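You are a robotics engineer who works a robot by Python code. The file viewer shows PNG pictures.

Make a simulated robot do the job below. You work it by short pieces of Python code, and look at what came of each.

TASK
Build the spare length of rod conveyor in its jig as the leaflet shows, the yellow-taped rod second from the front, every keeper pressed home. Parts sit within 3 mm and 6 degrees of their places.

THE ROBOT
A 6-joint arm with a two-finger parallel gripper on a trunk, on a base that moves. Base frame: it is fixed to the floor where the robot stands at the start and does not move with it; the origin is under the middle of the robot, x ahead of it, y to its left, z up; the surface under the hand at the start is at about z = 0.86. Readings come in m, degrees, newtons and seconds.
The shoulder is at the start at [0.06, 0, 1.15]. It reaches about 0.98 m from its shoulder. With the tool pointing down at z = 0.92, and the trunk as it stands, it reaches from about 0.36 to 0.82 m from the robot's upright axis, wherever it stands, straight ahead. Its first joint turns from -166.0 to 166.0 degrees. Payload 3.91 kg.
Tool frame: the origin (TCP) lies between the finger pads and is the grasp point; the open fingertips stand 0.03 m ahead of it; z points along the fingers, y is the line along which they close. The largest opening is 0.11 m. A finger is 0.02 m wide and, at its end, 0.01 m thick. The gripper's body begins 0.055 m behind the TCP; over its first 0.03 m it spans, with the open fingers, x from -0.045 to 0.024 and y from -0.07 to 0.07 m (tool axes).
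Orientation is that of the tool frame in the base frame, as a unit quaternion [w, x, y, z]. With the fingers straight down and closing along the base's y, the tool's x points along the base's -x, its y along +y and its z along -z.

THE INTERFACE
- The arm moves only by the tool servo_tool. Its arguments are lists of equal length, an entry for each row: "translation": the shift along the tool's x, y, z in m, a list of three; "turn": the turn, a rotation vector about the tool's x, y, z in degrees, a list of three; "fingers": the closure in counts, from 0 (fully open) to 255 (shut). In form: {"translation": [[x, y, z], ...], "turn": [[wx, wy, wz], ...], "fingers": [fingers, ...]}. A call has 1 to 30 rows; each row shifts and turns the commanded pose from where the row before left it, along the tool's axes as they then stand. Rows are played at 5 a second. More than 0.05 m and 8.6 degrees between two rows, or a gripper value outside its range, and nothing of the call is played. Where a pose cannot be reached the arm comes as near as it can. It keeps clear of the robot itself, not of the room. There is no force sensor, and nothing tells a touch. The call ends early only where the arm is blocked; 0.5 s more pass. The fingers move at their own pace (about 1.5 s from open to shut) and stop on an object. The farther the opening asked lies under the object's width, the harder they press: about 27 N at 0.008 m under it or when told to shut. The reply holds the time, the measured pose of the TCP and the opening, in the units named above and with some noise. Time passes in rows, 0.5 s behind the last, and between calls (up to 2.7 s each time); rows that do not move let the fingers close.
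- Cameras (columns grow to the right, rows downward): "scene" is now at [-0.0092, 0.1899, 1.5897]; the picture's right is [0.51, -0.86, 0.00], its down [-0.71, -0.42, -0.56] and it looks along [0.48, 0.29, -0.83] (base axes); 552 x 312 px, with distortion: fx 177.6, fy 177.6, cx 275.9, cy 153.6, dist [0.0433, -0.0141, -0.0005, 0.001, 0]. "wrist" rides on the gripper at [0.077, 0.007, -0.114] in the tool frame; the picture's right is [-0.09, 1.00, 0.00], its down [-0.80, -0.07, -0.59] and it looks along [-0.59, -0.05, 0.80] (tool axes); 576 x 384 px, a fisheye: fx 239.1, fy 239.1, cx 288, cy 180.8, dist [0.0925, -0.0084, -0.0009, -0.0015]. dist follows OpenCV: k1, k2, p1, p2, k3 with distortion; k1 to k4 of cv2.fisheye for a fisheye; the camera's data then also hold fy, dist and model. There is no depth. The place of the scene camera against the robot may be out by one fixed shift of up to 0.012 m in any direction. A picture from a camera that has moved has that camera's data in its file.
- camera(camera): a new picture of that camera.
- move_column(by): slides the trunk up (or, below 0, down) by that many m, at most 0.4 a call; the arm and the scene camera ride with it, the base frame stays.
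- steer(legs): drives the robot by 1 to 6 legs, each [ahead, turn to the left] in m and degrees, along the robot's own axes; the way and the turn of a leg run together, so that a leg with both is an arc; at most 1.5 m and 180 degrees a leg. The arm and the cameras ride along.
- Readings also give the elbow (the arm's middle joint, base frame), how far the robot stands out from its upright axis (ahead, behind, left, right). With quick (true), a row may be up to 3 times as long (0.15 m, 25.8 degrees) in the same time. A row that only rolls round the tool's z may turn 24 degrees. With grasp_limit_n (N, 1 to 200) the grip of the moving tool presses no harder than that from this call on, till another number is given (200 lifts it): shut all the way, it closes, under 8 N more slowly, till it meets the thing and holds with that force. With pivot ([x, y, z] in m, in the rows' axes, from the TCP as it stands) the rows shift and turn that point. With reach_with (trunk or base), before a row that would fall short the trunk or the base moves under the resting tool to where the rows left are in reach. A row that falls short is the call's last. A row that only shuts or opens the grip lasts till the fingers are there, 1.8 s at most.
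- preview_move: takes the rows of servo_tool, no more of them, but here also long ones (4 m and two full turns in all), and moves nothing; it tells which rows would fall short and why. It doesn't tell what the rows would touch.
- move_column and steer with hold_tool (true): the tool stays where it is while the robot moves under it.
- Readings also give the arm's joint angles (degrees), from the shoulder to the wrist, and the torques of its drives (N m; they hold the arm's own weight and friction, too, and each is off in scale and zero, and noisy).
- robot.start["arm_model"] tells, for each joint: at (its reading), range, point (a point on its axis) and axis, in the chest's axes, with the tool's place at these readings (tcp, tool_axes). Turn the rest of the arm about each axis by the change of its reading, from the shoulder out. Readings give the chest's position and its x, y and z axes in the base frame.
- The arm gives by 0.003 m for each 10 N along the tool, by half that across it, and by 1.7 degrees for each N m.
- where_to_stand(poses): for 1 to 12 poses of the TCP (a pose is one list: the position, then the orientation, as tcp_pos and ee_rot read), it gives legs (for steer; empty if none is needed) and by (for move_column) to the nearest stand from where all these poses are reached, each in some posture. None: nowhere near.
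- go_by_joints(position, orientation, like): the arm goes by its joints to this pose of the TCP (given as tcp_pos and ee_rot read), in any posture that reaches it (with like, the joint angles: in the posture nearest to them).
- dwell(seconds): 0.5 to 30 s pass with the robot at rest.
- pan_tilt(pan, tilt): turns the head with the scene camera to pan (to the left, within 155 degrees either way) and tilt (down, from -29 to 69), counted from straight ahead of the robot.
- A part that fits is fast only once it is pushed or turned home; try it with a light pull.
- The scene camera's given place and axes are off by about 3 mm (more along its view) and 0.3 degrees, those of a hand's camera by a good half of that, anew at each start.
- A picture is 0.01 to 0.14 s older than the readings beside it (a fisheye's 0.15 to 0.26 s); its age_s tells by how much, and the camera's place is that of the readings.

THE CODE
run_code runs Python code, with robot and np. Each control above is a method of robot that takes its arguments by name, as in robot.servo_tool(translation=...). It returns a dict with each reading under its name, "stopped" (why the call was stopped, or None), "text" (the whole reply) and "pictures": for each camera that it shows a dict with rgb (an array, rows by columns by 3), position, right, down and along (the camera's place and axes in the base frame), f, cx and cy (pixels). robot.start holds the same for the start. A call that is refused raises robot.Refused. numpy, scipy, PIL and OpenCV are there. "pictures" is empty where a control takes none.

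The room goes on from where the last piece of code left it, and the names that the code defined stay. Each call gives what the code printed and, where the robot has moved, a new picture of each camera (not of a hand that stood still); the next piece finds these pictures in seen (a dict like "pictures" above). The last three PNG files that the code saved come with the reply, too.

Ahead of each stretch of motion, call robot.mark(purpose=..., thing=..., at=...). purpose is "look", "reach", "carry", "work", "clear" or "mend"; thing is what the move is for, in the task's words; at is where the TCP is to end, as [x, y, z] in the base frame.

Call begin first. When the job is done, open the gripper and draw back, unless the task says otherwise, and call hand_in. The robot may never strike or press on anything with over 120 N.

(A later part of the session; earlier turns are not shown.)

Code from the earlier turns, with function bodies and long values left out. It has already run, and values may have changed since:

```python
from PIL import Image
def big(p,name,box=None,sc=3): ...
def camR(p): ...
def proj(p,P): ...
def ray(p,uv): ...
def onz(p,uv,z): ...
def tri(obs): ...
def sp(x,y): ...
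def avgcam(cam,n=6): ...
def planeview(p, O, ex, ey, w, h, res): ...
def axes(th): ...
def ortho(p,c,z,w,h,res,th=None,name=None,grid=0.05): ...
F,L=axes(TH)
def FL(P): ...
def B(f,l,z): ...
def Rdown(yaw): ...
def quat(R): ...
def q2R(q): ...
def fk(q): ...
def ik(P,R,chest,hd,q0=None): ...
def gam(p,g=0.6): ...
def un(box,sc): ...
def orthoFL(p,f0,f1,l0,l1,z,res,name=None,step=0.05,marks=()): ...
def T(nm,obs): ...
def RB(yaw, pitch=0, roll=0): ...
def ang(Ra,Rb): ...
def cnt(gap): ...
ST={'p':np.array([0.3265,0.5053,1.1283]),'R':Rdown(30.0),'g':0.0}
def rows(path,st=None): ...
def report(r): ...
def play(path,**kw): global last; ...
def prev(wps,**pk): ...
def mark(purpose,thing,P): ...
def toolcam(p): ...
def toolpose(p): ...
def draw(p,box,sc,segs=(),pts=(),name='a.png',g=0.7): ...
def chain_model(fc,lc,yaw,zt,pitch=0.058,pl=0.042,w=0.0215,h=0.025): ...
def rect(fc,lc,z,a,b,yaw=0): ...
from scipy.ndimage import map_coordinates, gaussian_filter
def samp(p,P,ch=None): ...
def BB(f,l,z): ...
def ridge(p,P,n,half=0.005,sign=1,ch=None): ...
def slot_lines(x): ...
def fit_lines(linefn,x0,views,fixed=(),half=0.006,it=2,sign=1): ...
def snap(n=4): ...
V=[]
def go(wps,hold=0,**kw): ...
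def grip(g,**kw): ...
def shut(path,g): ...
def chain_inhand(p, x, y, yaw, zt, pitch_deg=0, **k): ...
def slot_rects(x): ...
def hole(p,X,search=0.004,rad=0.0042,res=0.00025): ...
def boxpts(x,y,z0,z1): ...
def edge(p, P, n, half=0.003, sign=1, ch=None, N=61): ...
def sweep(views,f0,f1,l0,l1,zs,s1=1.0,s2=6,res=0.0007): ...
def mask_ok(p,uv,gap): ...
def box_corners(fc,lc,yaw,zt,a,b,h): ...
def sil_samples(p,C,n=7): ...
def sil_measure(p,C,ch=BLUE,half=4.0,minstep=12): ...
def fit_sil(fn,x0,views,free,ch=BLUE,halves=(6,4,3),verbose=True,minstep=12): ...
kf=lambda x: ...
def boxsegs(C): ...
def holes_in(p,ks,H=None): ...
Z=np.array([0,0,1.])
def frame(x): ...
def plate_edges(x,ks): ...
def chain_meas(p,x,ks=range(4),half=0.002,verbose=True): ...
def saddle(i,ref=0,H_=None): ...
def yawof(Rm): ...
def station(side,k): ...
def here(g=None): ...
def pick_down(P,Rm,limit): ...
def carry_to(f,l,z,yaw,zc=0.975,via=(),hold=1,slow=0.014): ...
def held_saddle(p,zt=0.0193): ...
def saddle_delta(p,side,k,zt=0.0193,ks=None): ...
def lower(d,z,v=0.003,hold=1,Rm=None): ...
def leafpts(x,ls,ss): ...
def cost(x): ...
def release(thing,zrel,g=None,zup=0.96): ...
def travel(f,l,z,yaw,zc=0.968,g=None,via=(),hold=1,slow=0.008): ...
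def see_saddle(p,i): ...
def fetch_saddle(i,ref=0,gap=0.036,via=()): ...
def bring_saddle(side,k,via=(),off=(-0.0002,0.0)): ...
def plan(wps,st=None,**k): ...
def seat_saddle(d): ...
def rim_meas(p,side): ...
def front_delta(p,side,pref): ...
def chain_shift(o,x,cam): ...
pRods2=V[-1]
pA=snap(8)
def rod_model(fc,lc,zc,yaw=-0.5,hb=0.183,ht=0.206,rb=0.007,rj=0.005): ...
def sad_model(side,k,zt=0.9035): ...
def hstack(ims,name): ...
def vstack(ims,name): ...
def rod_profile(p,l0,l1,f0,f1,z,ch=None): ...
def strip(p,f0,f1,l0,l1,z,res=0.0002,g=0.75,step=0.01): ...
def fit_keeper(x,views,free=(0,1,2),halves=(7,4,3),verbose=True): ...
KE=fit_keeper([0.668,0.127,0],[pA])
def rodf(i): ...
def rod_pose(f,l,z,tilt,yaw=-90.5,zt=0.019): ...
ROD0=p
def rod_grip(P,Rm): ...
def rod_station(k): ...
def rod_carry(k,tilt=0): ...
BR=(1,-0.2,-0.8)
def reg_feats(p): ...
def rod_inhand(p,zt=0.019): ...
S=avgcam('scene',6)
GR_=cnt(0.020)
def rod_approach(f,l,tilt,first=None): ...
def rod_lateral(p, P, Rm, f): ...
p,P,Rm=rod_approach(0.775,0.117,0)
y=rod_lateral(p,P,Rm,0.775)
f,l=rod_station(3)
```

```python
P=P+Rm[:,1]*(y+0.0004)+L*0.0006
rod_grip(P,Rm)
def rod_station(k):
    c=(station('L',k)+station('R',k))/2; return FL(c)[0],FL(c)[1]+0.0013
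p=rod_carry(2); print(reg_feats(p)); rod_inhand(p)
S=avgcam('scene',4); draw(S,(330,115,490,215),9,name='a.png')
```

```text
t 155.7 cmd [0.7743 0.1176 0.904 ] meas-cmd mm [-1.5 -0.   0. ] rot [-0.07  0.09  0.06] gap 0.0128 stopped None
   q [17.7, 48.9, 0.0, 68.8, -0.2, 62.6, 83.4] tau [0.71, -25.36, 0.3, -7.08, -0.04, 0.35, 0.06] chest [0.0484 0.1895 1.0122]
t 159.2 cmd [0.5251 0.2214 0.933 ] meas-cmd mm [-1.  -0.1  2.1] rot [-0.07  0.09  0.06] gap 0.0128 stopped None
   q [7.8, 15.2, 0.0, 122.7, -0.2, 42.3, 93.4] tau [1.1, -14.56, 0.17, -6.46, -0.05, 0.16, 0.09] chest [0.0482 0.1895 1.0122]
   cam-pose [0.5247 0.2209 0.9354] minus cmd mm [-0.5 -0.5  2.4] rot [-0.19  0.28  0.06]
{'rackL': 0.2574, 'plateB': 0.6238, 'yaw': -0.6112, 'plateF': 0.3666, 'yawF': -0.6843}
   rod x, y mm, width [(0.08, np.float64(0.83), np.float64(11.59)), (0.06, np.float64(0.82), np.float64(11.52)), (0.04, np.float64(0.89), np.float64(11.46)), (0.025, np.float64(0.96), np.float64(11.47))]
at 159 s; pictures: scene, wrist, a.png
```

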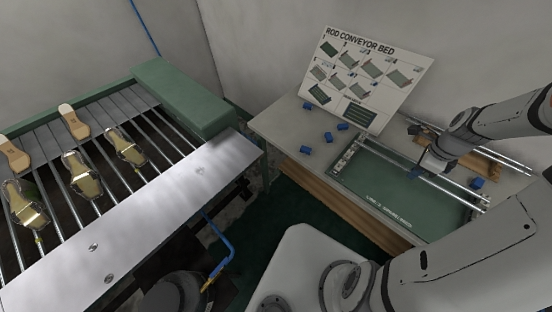

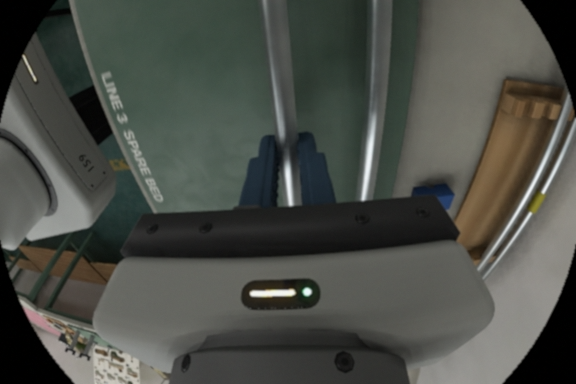

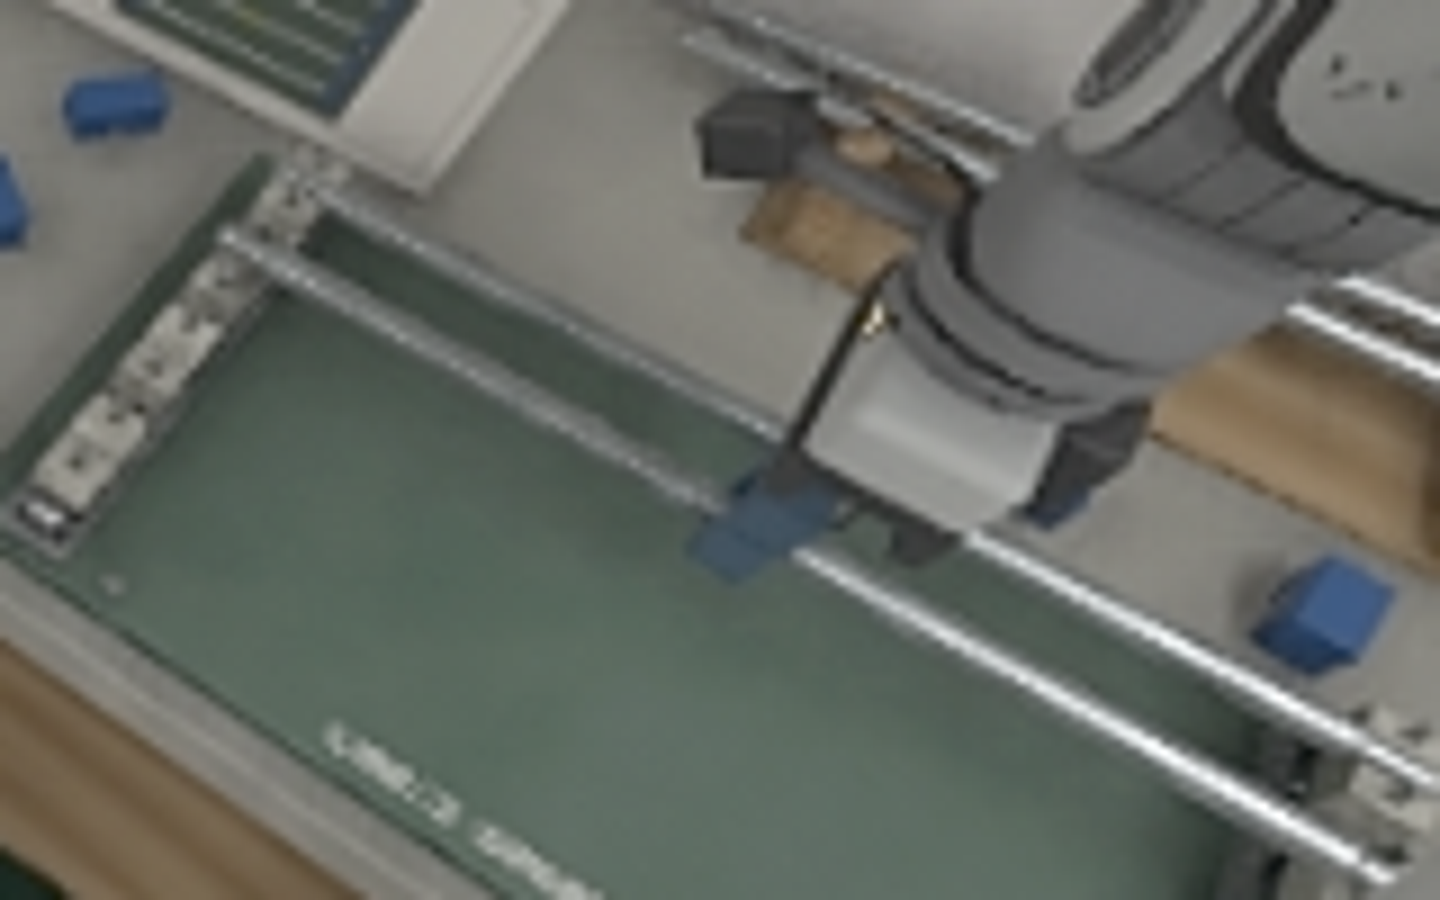

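```python
def rod_f(p,f,z,l0=0.245,l1=0.30):
    fs=np.arange(f-0.014,f+0.014,0.0001); ff,ll=np.meshgrid(fs,np.linspace(l0,l1,25)); ff=ff+(ll-0.22)*0.0087; P=BB(ff,ll,z)
    pr=samp(p,P,(1,-2,1)).mean(0)/samp(p,P).mean(0); pr=gaussian_filter(pr,4); g=np.gradient(pr)
    a=fs[np.argmax(np.where(fs<f,g,-9))]; b=fs[np.argmin(np.where(fs>f,g,9))]; return (a+b)/2,b-a
def rod_df(p,k,kref):
    fr,w=rod_f(p,rod_station(kref)[0],0.9037); fh,w2=rod_f(p,p['P']@F,p['P'][2]-0.019)
    df=fr+(k-kref)*0.058-fh; print('   ref rod %.4f (w %.1f) held %.4f (w %.1f) df %.2f mm'%(fr,w*1000,fh,w2*1000,df*1000)); return df
df=rod_df(p,2,3); assert abs(df)<0.003
lower(F*df*0.7,0.9205,v=0.004,hold=1)
p=snap(3); rod_inhand(p)
```

```text
ref rod 0.5822 (w 15.2) held 0.5244 (w 13.8) df -0.15 mm
t 160.3 cmd [0.525  0.2214 0.9205] meas-cmd mm [-1.1  1.   3.3] rot [0.03 0.16 0.06] gap 0.0128 stopped None
   q [7.8, 16.4, 0.0, 123.1, -0.2, 40.7, 93.4] tau [0.45, -12.33, 0.16, -4.97, -0.18, 0.25, 0.22] chest [0.0479 0.1894 1.0124]
   cam-pose [0.5252 0.2226 0.9236] minus cmd mm [0.1 1.2 3.1] rot [-0.16  0.23  0.17]
   rod x, y mm, width [(0.08, np.float64(0.85), np.float64(11.6)), (0.06, np.float64(0.81), np.float64(11.45)), (0.04, np.float64(0.88), np.float64(11.4)), (0.025, np.float64(0.94), np.float64(11.41))]
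at 160 s; pictures: scene, wrist
```

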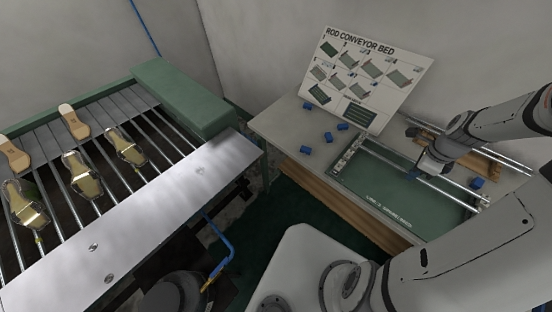

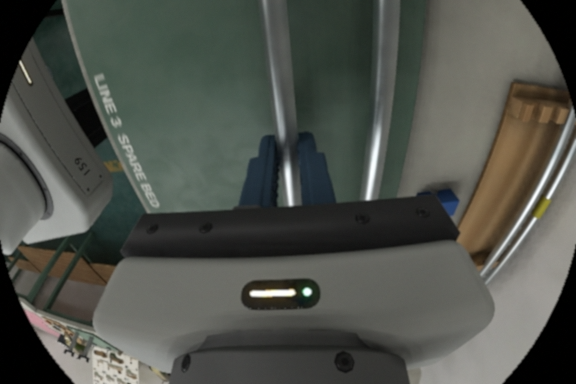

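```python
rv=[q for q in V if abs(yawof(q['Rt'])+90)<3]; print([FL(q['P']).round(3).tolist() for q in rv])
def wall_ncc(qa,qb,l0,l1,z0,z1):
    ll,zz=np.meshgrid(np.arange(l0,l1,0.001),np.arange(z0,z1,0.001)); out=[]
    for f in np.arange(0.85,0.92,0.004):
        P=BB(ll*0+f,ll,zz); o=[]
        for q in(qa,qb):
            a=samp(q,P); o.append((gaussian_filter(a,2)-gaussian_filter(a,7))[10:-10,10:-10].ravel())
        out.append((round(float(f),3),round(float(np.corrcoef(*o)[0,1]),2)))
    print(out)
q2=[q for q in rv if abs(q['P']@F-0.776)<0.004][0]
wall_ncc(ROD0,q2,0.03,0.15,0.91,0.98)
wall_ncc(ROD0,q2,-0.05,0.08,0.95,1.02)
ims=[]
for q in(ROD0,q2,pRods2):
    im=planeview(q,B(0.87,0.2,1.08),-L,-Z,0.45,0.24,0.0006).astype(float).mean(2); im=gaussian_filter(im,2)-gaussian_filter(im,14); ims.append(Image.fromarray(np.clip(128+im*50,0,255).astype(np.uint8)).convert('RGB'))
vstack(ims,'a.png')
```

```text
[[0.69, -0.107, 0.92], [0.742, 0.118, 0.932], [0.745, 0.117, 0.904], [0.583, 0.22, 0.935], [0.584, 0.221, 0.923], [0.776, 0.117, 0.934], [0.525, 0.221, 0.935], [0.525, 0.223, 0.924]]
[(0.85, 0.3), (0.854, 0.23), (0.858, 0.18), (0.862, 0.15), (0.866, 0.13), (0.87, 0.1), (0.874, 0.08), (0.878, 0.04), (0.882, -0.06), (0.886, -0.14), (0.89, -0.21), (0.894, -0.16), (0.898, -0.1), (0.902, -0.04), (0.906, 0.01), (0.91, 0.05), (0.914, 0.14), (0.918, 0.27)]
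[(0.85, 0.63), (0.854, 0.48), (0.858, 0.48), (0.862, 0.5), (0.866, 0.51), (0.87, 0.41), (0.874, 0.28), (0.878, 0.12), (0.882, -0.02), (0.886, -0.13), (0.89, -0.19), (0.894, -0.21), (0.898, -0.22), (0.902, -0.22), (0.906, -0.21), (0.91, -0.19), (0.914, -0.17), (0.918, -0.14)]
at 160 s; pictures: a.png
```

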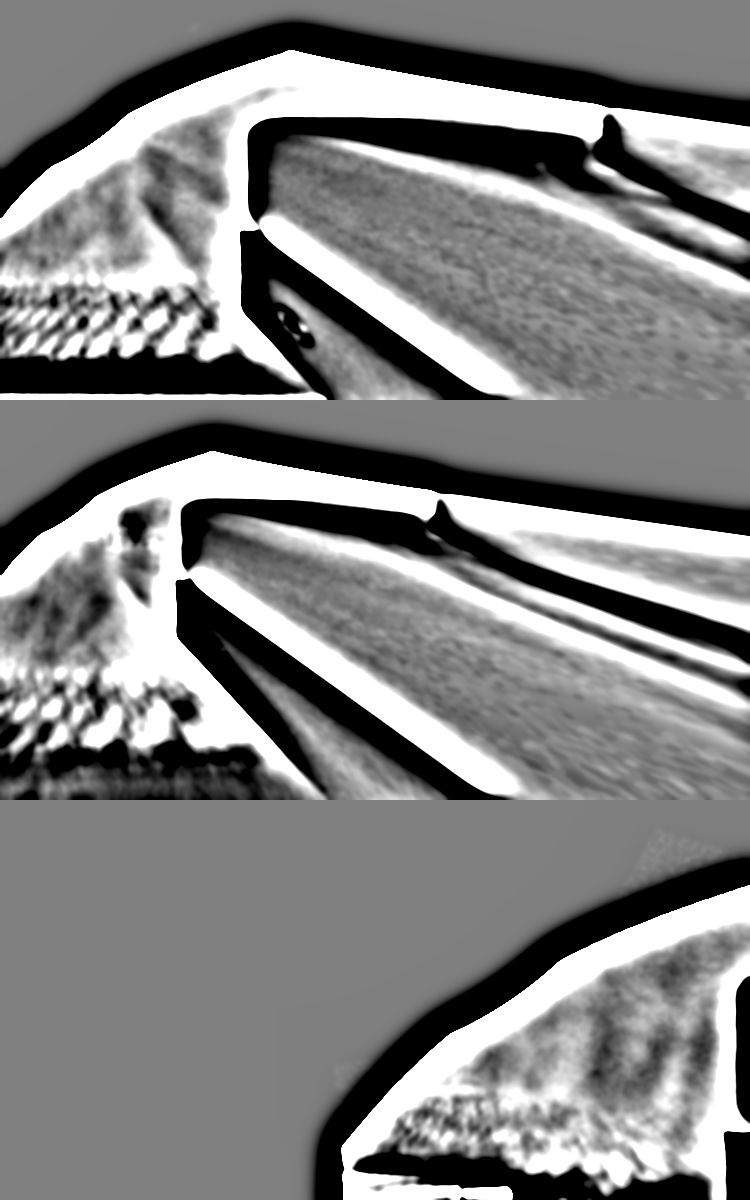

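```python
release('rod',0.9228,g=GR_)
p,P,Rm=rod_approach(0.8047,0.1173,16)
y=rod_lateral(p,P,Rm,0.8047); fit_keeper(KE,[p])
strip(p,0.72,0.88,0.05,0.23,0.885).save('b.png')
sg=[]
for k in(2,3):
    f,l=rod_station(k); sg+=rod_model(f,l-0.0013,0.9035,hb=0.181,ht=0.205)
draw(p,(0,170,150,290),9,sg,name='a.png')
```

```text
t 161.0 cmd [0.525  0.2214 0.9228] meas-cmd mm [-1.4  0.7  0.6] rot [0.03 0.16 0.06] gap 0.02 stopped None
   q [7.8, 16.3, 0.0, 123.3, -0.2, 40.6, 93.3] tau [1.0, -13.58, 0.24, -5.67, -0.19, 0.26, 0.09] chest [0.0483 0.1895 1.0121]
t 163.9 cmd [0.7917 0.1174 0.9302] meas-cmd mm [0.4 0.1 0.3] rot [0.19 0.31 0.02] gap 0.02 stopped None
   q [18.2, 42.1, 0.0, 78.6, 3.0, 44.0, 80.9] tau [0.5, -23.87, 0.69, -7.36, -0.06, -0.16, 0.11] chest [0.0483 0.1895 1.0122]
   cam-pose [0.7914 0.1173 0.9311] minus cmd mm [-0.3 -0.2  0.9] rot [0.19 0.38 0.06]
   rod y / width mm [[-0.2, 14.4], [-0.25, 14.3]]
  fit [0.6739 0.1279 1.6637 0.879  0.0412 0.0212 0.02  ] n/res [(84, 0.17)]
at 164 s; pictures: scene, wrist, b.png, a.png
```

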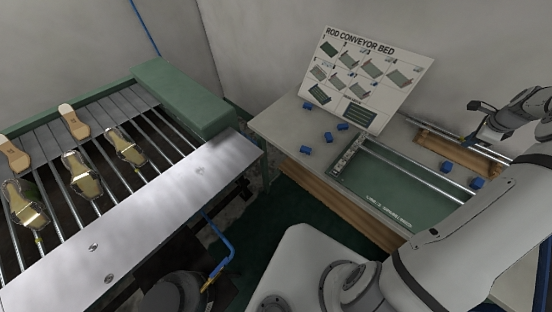

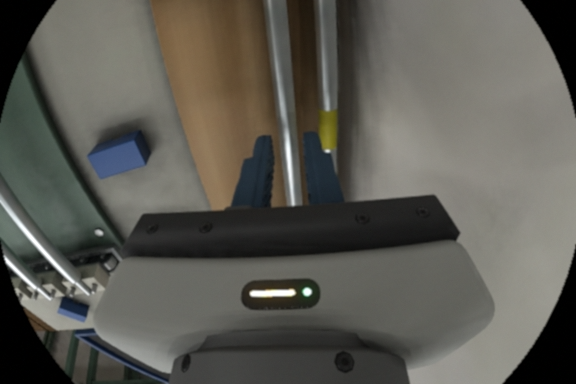

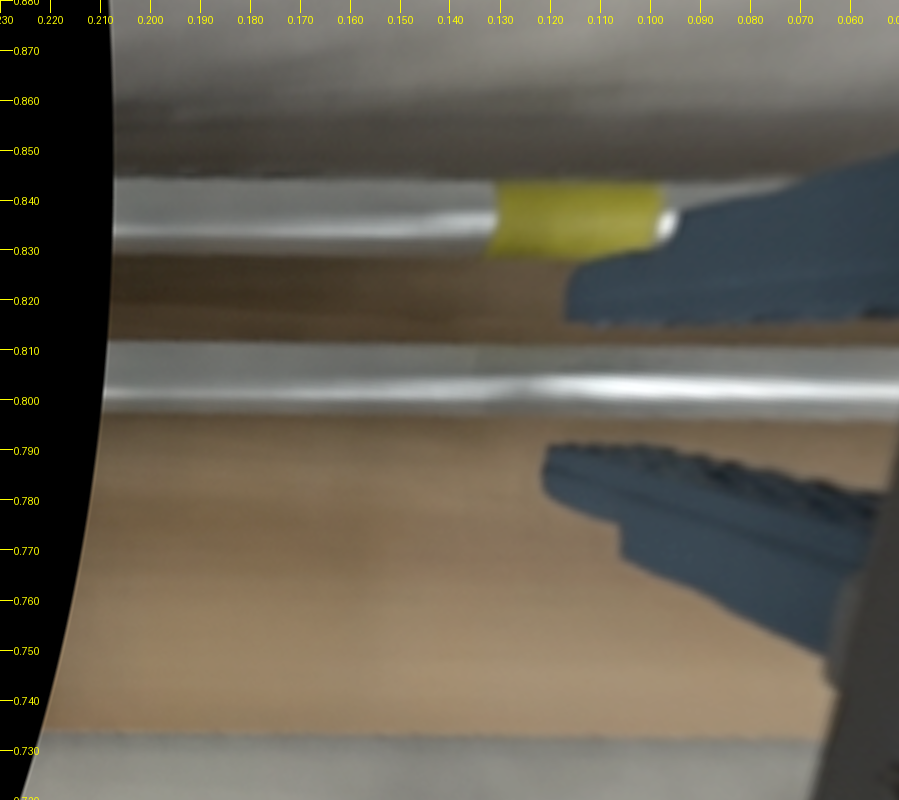

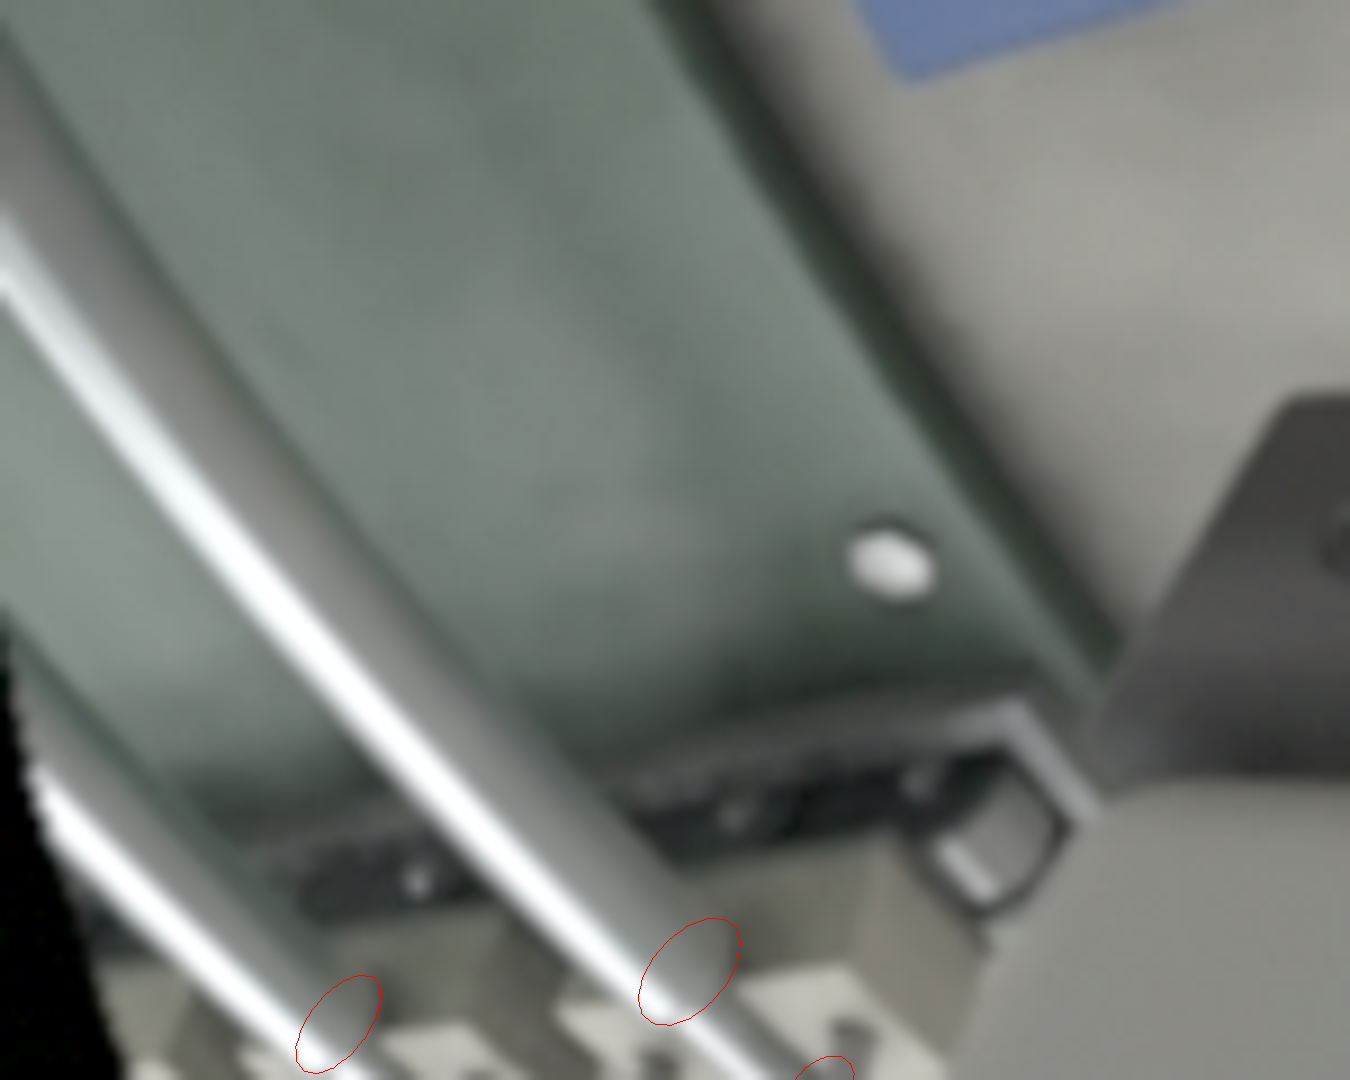

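```python
P=P+Rm[:,1]*(y+0.0004)+L*0.0003
rod_grip(P,Rm)
p=rod_carry(0); print(reg_feats(p)); rod_inhand(p)
df=rod_df(p,0,2)
S=avgcam('scene',4); draw(S,(310,115,490,265),8,name='a.png')
```

```text
t 165.5 cmd [0.7996 0.1176 0.9033] meas-cmd mm [-0.3 -0.2 -0.1] rot [-0.19  0.04  0.06] gap 0.0127 stopped None
   q [18.0, 44.7, 0.0, 78.1, 2.6, 41.4, 81.3] tau [0.53, -23.17, 0.1, -7.1, 0.04, 0.1, 0.07] chest [0.0482 0.1895 1.0122]
t 169.6 cmd [0.4092 0.2225 0.933 ] meas-cmd mm [-2.4 -0.4 -0.2] rot [-0.07  0.09  0.22] gap 0.0126 stopped None
   q [6.7, 1.3, 0.0, 141.6, 0.1, 37.1, 94.1] tau [0.64, -8.94, 0.16, -6.23, -0.11, 0.35, 0.06] chest [0.0482 0.1895 1.0122]
   cam-pose [0.4076 0.2216 0.9345] minus cmd mm [-1.5 -0.9  1.5] rot [-0.01  0.06  0.13]
{'plateB': 0.6213, 'yaw': -0.3019, 'plateF': 0.3661, 'yawF': -0.8389}
   rod x, y mm, width [(0.08, np.float64(0.92), np.float64(11.46)), (0.06, np.float64(0.89), np.float64(11.36)), (0.04, np.float64(0.96), np.float64(11.33)), (0.025, np.float64(0.99), np.float64(11.28))]
   ref rod 0.5275 (w 13.5) held 0.4073 (w 13.9) df 4.21 mm
at 170 s; pictures: scene, wrist, a.png
```

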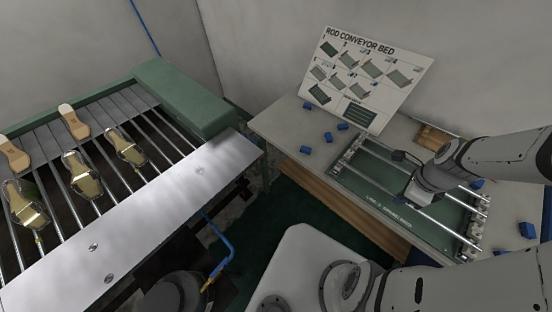

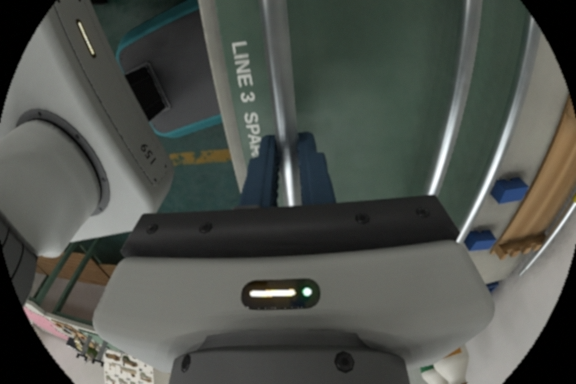

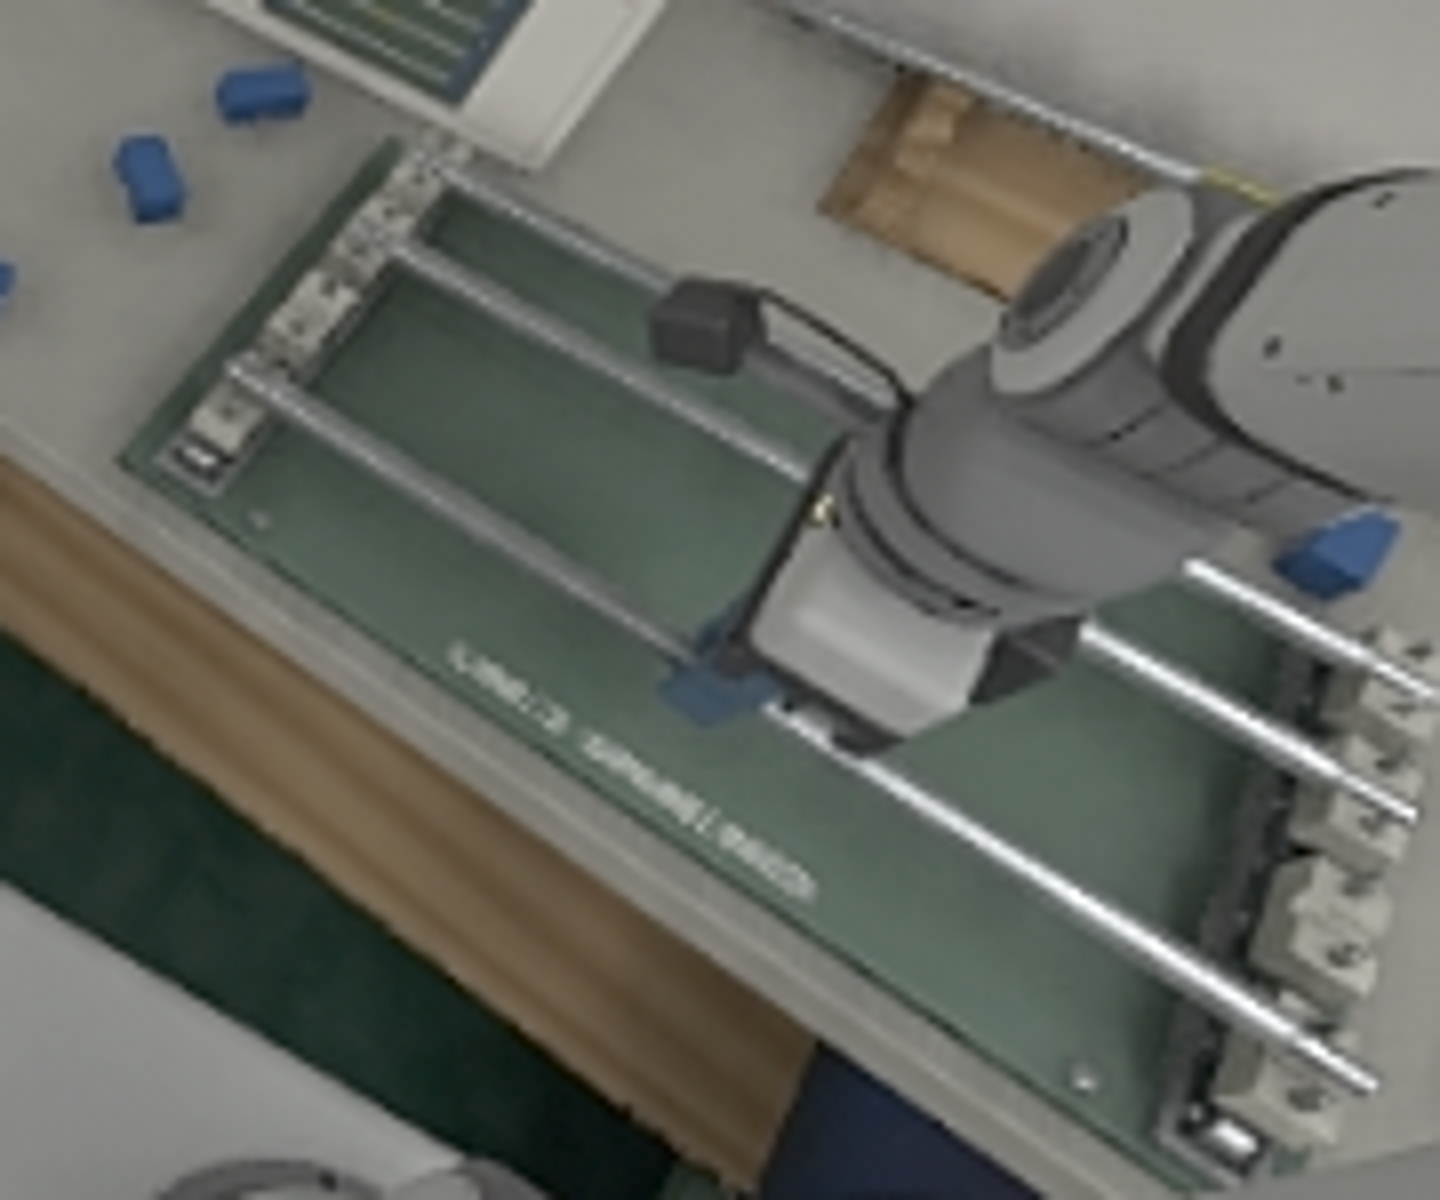

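```python
lower(F*0.0004,0.9205,v=0.004,hold=1)
p=snap(3); rod_inhand(p)
S=avgcam('scene',4); draw(S,(310,115,490,265),8,name='a.png')
```

```text
t 170.7 cmd [0.4096 0.2225 0.9205] meas-cmd mm [-1.4 -0.2  4.1] rot [0.   0.   0.22] gap 0.0126 stopped None
   q [6.6, 2.9, 0.0, 142.0, -0.1, 35.1, 94.4] tau [0.44, -6.32, 0.14, -3.75, -0.21, -0.03, 0.21] chest [0.0477 0.1894 1.0125]
   cam-pose [0.4087 0.2218 0.9251] minus cmd mm [-0.9 -0.6  4.6] rot [-0.09  0.06  0.25]
   rod x, y mm, width [(0.08, np.float64(0.98), np.float64(11.37)), (0.06, np.float64(0.89), np.float64(11.32)), (0.04, np.float64(1.01), np.float64(11.36)), (0.025, np.float64(0.99), np.float64(11.25))]
at 171 s; pictures: scene, wrist, a.png
```

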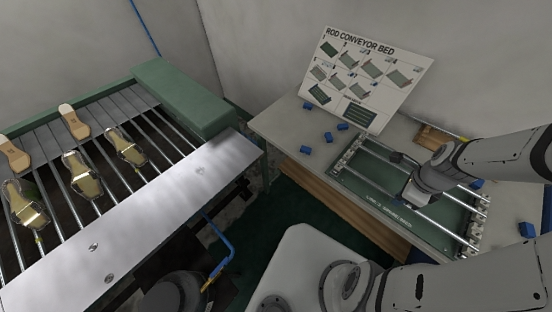

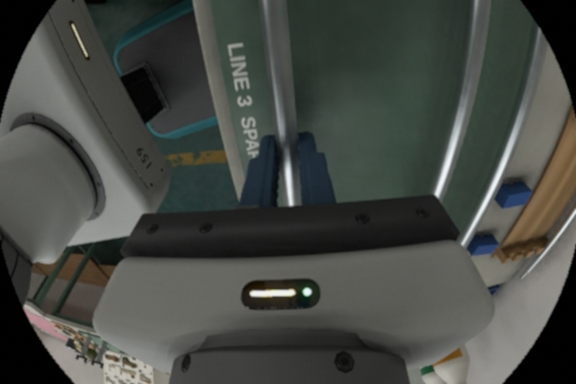

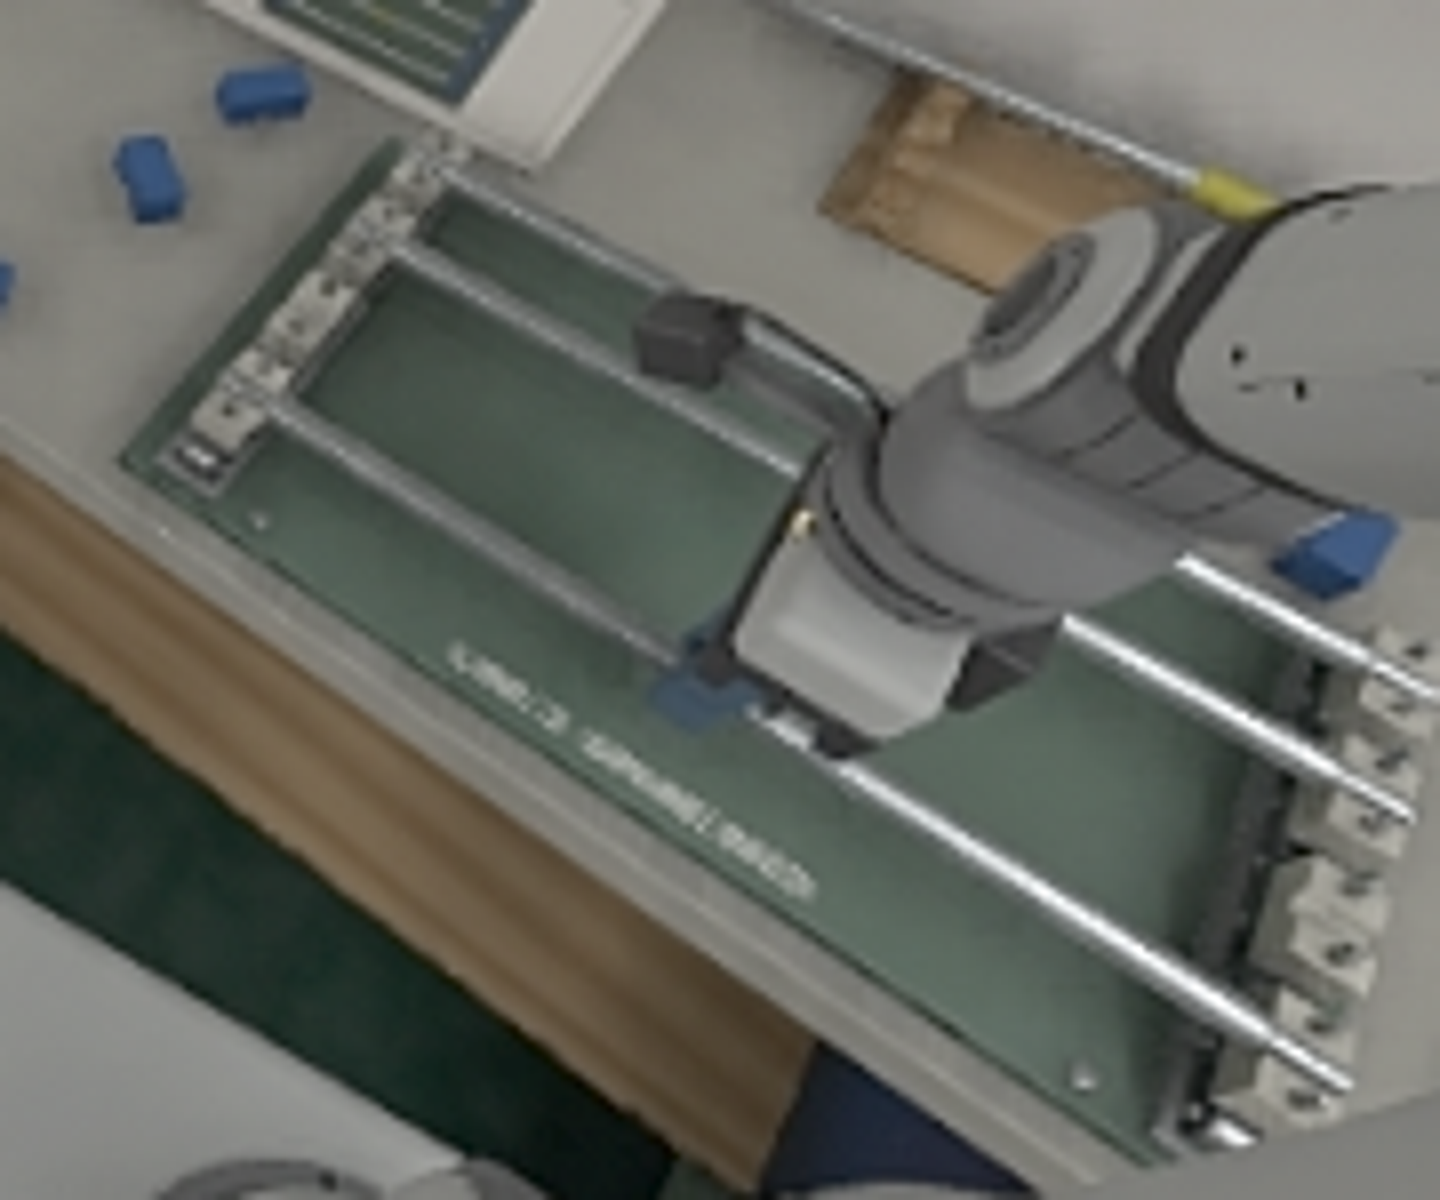

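```python
p=snap(12)
rv=[q for q in V if abs(yawof(q['Rt'])+90)<3 and abs(q['P']@L-0.221)<0.005]
def rod_sil(p,zt=0.019):
    c=toolcam(p); c['rgb']=p['rgb']; Y=np.array([0,1.,0]); ys=np.arange(-0.011,0.011,0.00005); out=[]
    for x0 in(0.078,0.06,0.042,0.024):
        Q=np.array([[x,0,zt] for x in np.linspace(x0-0.008,x0+0.008,25)]); P=Q[:,None,:]+ys[None,:,None]*Y
        pr=samp(c,P,(1,-2,1)).mean(0); pr=gaussian_filter(pr,6); r_=[]
        for sg in(-1,1):
            m=(ys*sg>0.0045)&(ys*sg<0.0105); yy=ys[m][::sg]*sg; v=pr[m][::sg]; a,b=v[:12].mean(),v[-20:].mean(); r_.append(yy[0]+np.sum((v-b)/(a-b))*0.00005)
        out.append((round((r_[1]-r_[0])*500,2),round((r_[0]+r_[1])*1000,2)))
    return out
for q in rv: print(FL(q['P']).round(4),np.array(rod_sil(q)).tolist())
S=avgcam('scene',10)
a=draw(S,(445,195,495,265),13,name=None,g=0.9); b=draw(S,(322,130,377,180),14,name=None,g=0.9); hstack([b,a],'a.png')
```

```text
cam-pose [0.4087 0.2218 0.9251] minus cmd mm [-0.9 -0.6  4.6] rot [-0.09  0.06  0.25]
[0.5827 0.2197 0.9348] [[-0.2, 13.7], [-0.15, 13.88], [-0.19, 13.7], [-0.23, 13.8]]
[0.5835 0.2209 0.9231] [[-0.16, 13.77], [-0.16, 13.82], [-0.16, 13.75], [-0.18, 13.88]]
[0.5247 0.2209 0.9354] [[-0.21, 13.51], [-0.17, 13.49], [-0.15, 13.52], [-0.27, 13.52]]
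[0.5252 0.2226 0.9236] [[-0.18, 13.43], [-0.12, 13.62], [-0.15, 13.69], [-0.26, 13.73]]
[0.4076 0.2216 0.9345] [[-0.12, 13.75], [-0.23, 13.68], [-0.19, 13.74], [-0.28, 13.78]]
[0.4087 0.2218 0.9251] [[-0.15, 13.69], [-0.14, 13.92], [-0.18, 13.68], [-0.23, 13.8]]
[0.4087 0.2218 0.9251] [[-0.15, 13.72], [-0.14, 13.97], [-0.15, 13.81], [-0.26, 13.8]]
at 171 s; pictures: a.png
```

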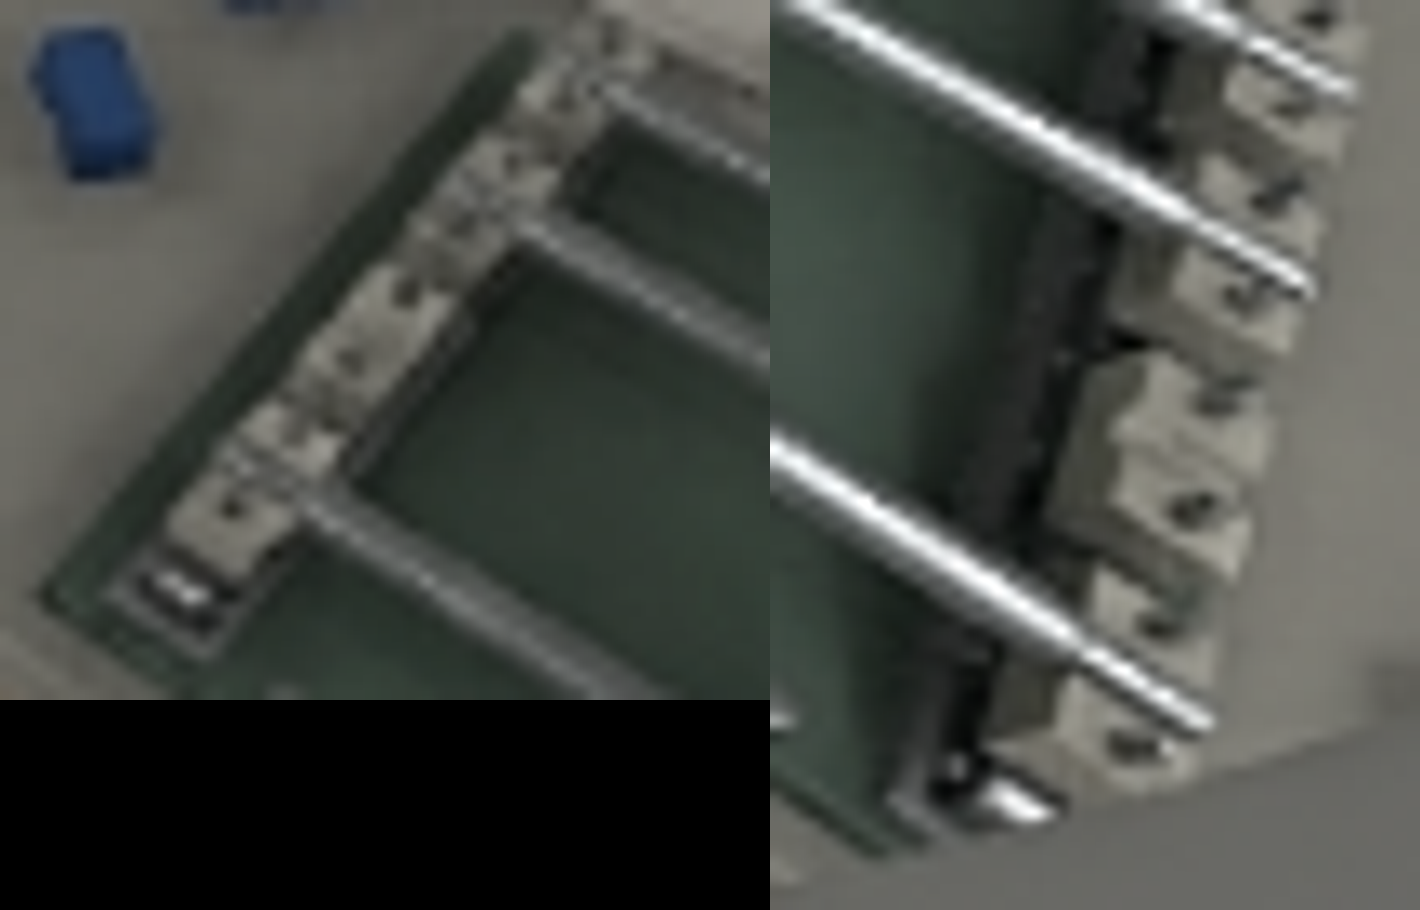

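```python
Sb=S
release('rod',0.9235,g=GR_)
pRel=snap(4); print(np.array(rod_sil(pRel)).tolist())
def rod_approach(f,l,tilt,zt=0.019):
    P,Rm=rod_pose(f,l,0.885,tilt,zt=zt); mark('reach','yellow-taped rod',P); zc=Rm[:,2]; p0=FL(ST['p'])
    go([dict(p=B(p0[0],p0[1],0.968),r=0.02),dict(p=P-zc*0.066,R=Rm,r=0.025),dict(p=P-zc*0.036),dict(p=P-zc*0.028,v=0.005)],hold=2,vend=0.003,acc=0.013)
    p=snap(4); return p,P,Rm
p,P,Rm=rod_approach(0.8365,0.117,32,0.0205)
y=rod_lateral(p,P,Rm,0.8365); fit_keeper(KE,[p])
c=toolcam(p); c['rgb']=gam(p,0.75)['rgb']
Image.fromarray(planeview(c,np.array([0.09,-0.04,0.0485]),np.array([0,1.,0]),np.array([-1.,0,0]),0.08,0.14,0.00015)).save('b.png')
S=avgcam('scene',8); a=draw(S,(322,130,377,180),14,name=None,g=0.9); b=draw(Sb,(322,130,377,180),14,name=None,g=0.9); hstack([b,a],'a.png')
```

```text
t 171.4 cmd [0.4096 0.2225 0.9235] meas-cmd mm [-1.2 -0.2  0.9] rot [0.   0.   0.22] gap 0.0197 stopped None
   q [6.6, 2.8, 0.0, 142.0, 0.0, 35.2, 94.3] tau [0.85, -8.06, 0.33, -4.97, -0.1, 0.2, 0.09] chest [0.0482 0.1895 1.0121]
   cam-pose [0.4089 0.2219 0.9249] minus cmd mm [-0.7 -0.6  1.4] rot [-0.07  0.09  0.25]
[[-0.36, 13.64], [-0.26, 13.97], [-0.29, 13.87], [-0.33, 13.87]]
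t 174.9 cmd [0.8108 0.1172 0.9261] meas-cmd mm [-1.  -0.3 -0.4] rot [ 0.29 -0.03  0.16] gap 0.0197 stopped None
   q [18.7, 39.5, 0.0, 88.3, 11.9, 21.0, 72.3] tau [0.72, -22.9, 0.66, -7.66, 0.09, -0.39, 0.07] chest [0.0483 0.1894 1.0122]
   cam-pose [0.8092 0.1152 0.9271] minus cmd mm [-1.6 -2.   1. ] rot [0.18 0.09 0.17]
   rod y / width mm [[1.5, 14.2], [1.5, 14.2]]
  fit [0.6733 0.1251 1.2426 0.879  0.0412 0.0212 0.02  ] n/res [(99, 0.2)]
at 175 s; pictures: scene, wrist, b.png, a.png
```

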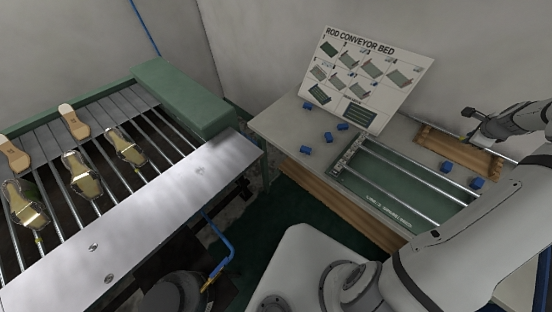

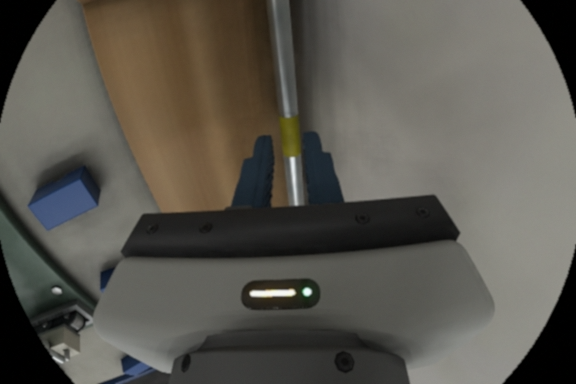

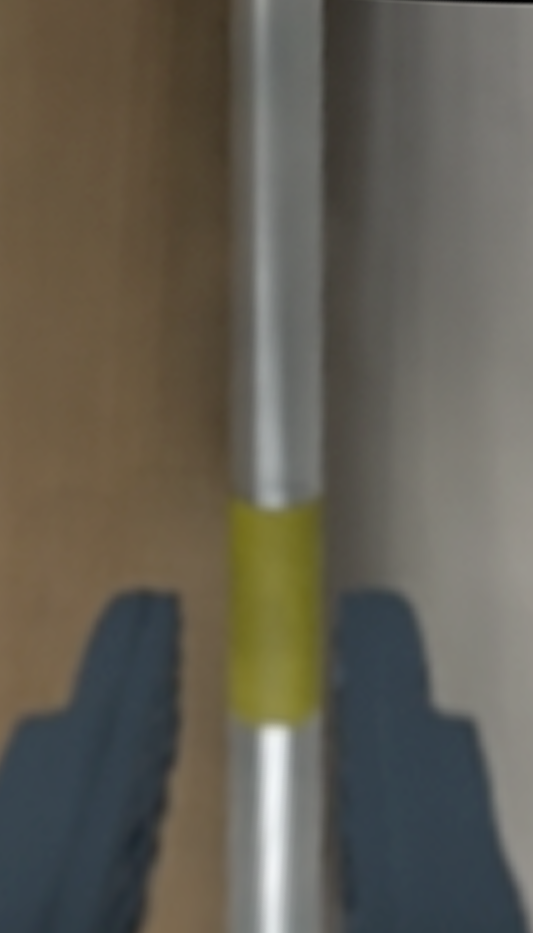

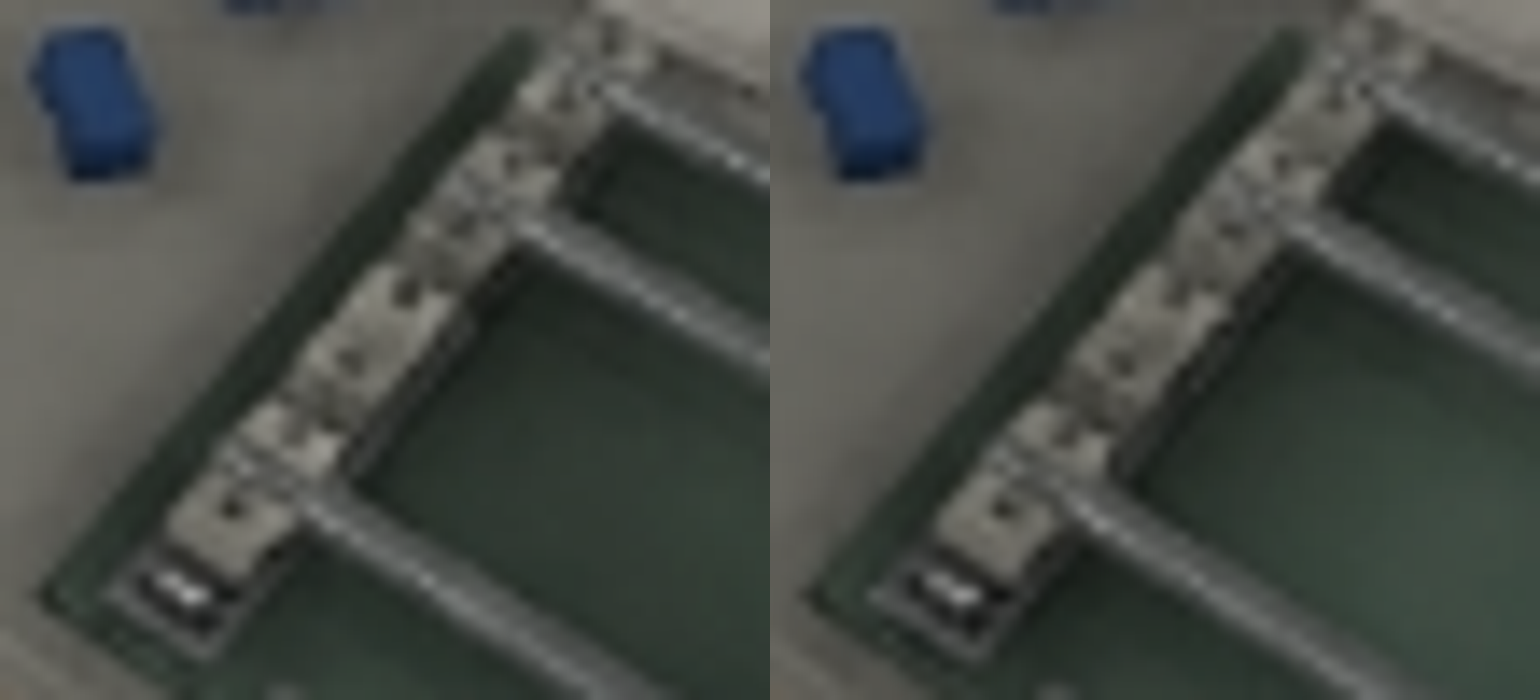

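```python
P=P+Rm[:,1]*(y+0.0002)-L*0.0006
rod_grip(P,Rm)
def rod_carry(k,thing='rod',zh=0.933):
    f,l=rod_station(k); p0=FL(ST['p']); Rv=RB(-90.5)
    mark('carry',thing,B(f,l,0.924))
    wps=[dict(p=B(p0[0]-0.002,p0[1],0.935),r=0.012),dict(p=B(p0[0]-0.02,p0[1],0.974),r=0.025),dict(p=B(0.655,0.128,0.974),R=Rv,r=0.04),dict(p=B(f,l,0.974),r=0.02),dict(p=B(f,l,zh+0.011)),dict(p=B(f,l,zh),v=0.005)]
    path=[here()]+plan(wps,acc=0.009,vend=0.002); play(path+[path[-1]]*2)
    return snap(6)
p=rod_carry(1,'yellow-taped rod',0.935); print(reg_feats(p)); print(np.array(rod_sil(p,0.0205)).tolist())
c=toolcam(p); c['rgb']=gam(p,0.75)['rgb']
Image.fromarray(planeview(c,np.array([0.09,-0.08,0.0205]),np.array([0,1.,0]),np.array([-1.,0,0]),0.16,0.14,0.00015)).save('b.png')
for k in(0,2): print(k,rod_station(k),rod_f(p,rod_station(k)[0],0.9037))
```

```text
t 177.0 cmd [0.8271 0.1165 0.9033] meas-cmd mm [-1.1 -1.4 -0.4] rot [0.26 0.08 0.06] gap 0.0126 stopped None
   q [18.5, 43.3, 0.0, 85.0, 11.9, 20.5, 72.5] tau [0.41, -23.49, 0.22, -8.35, 0.06, -0.59, 0.04] chest [0.0482 0.1895 1.0122]
t 181.0 cmd [0.4672 0.222  0.935 ] meas-cmd mm [-1.7  0.7  0.8] rot [0.03 0.16 0.22] gap 0.0126 stopped None
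   q [7.4, 8.1, 0.0, 132.5, 0.1, 39.5, 93.5] tau [0.75, -11.43, 0.46, -6.61, -0.11, 0.38, 0.13] chest [0.0483 0.1895 1.0122]
   cam-pose [0.4655 0.2213 0.9369] minus cmd mm [-1.7 -0.6  1.9] rot [0.01 0.16 0.22]
{'rackL': 0.2582, 'plateB': 0.6231, 'yaw': -0.5171, 'plateF': 0.3669, 'yawF': -0.6282}
[[-0.11, 13.62], [-0.22, 13.65], [-0.15, 13.53], [-0.0, 13.33]]
0 (np.float64(0.40915331269341715), np.float64(0.2224592085883585)) (np.float64(0.40775331269341575), np.float64(0.013199999999998546))
2 (np.float64(0.5251488957688609), np.float64(0.22144693047054717)) (np.float64(0.5242488957688595), np.float64(0.015199999999998326))
at 181 s; pictures: scene, wrist, b.png
```

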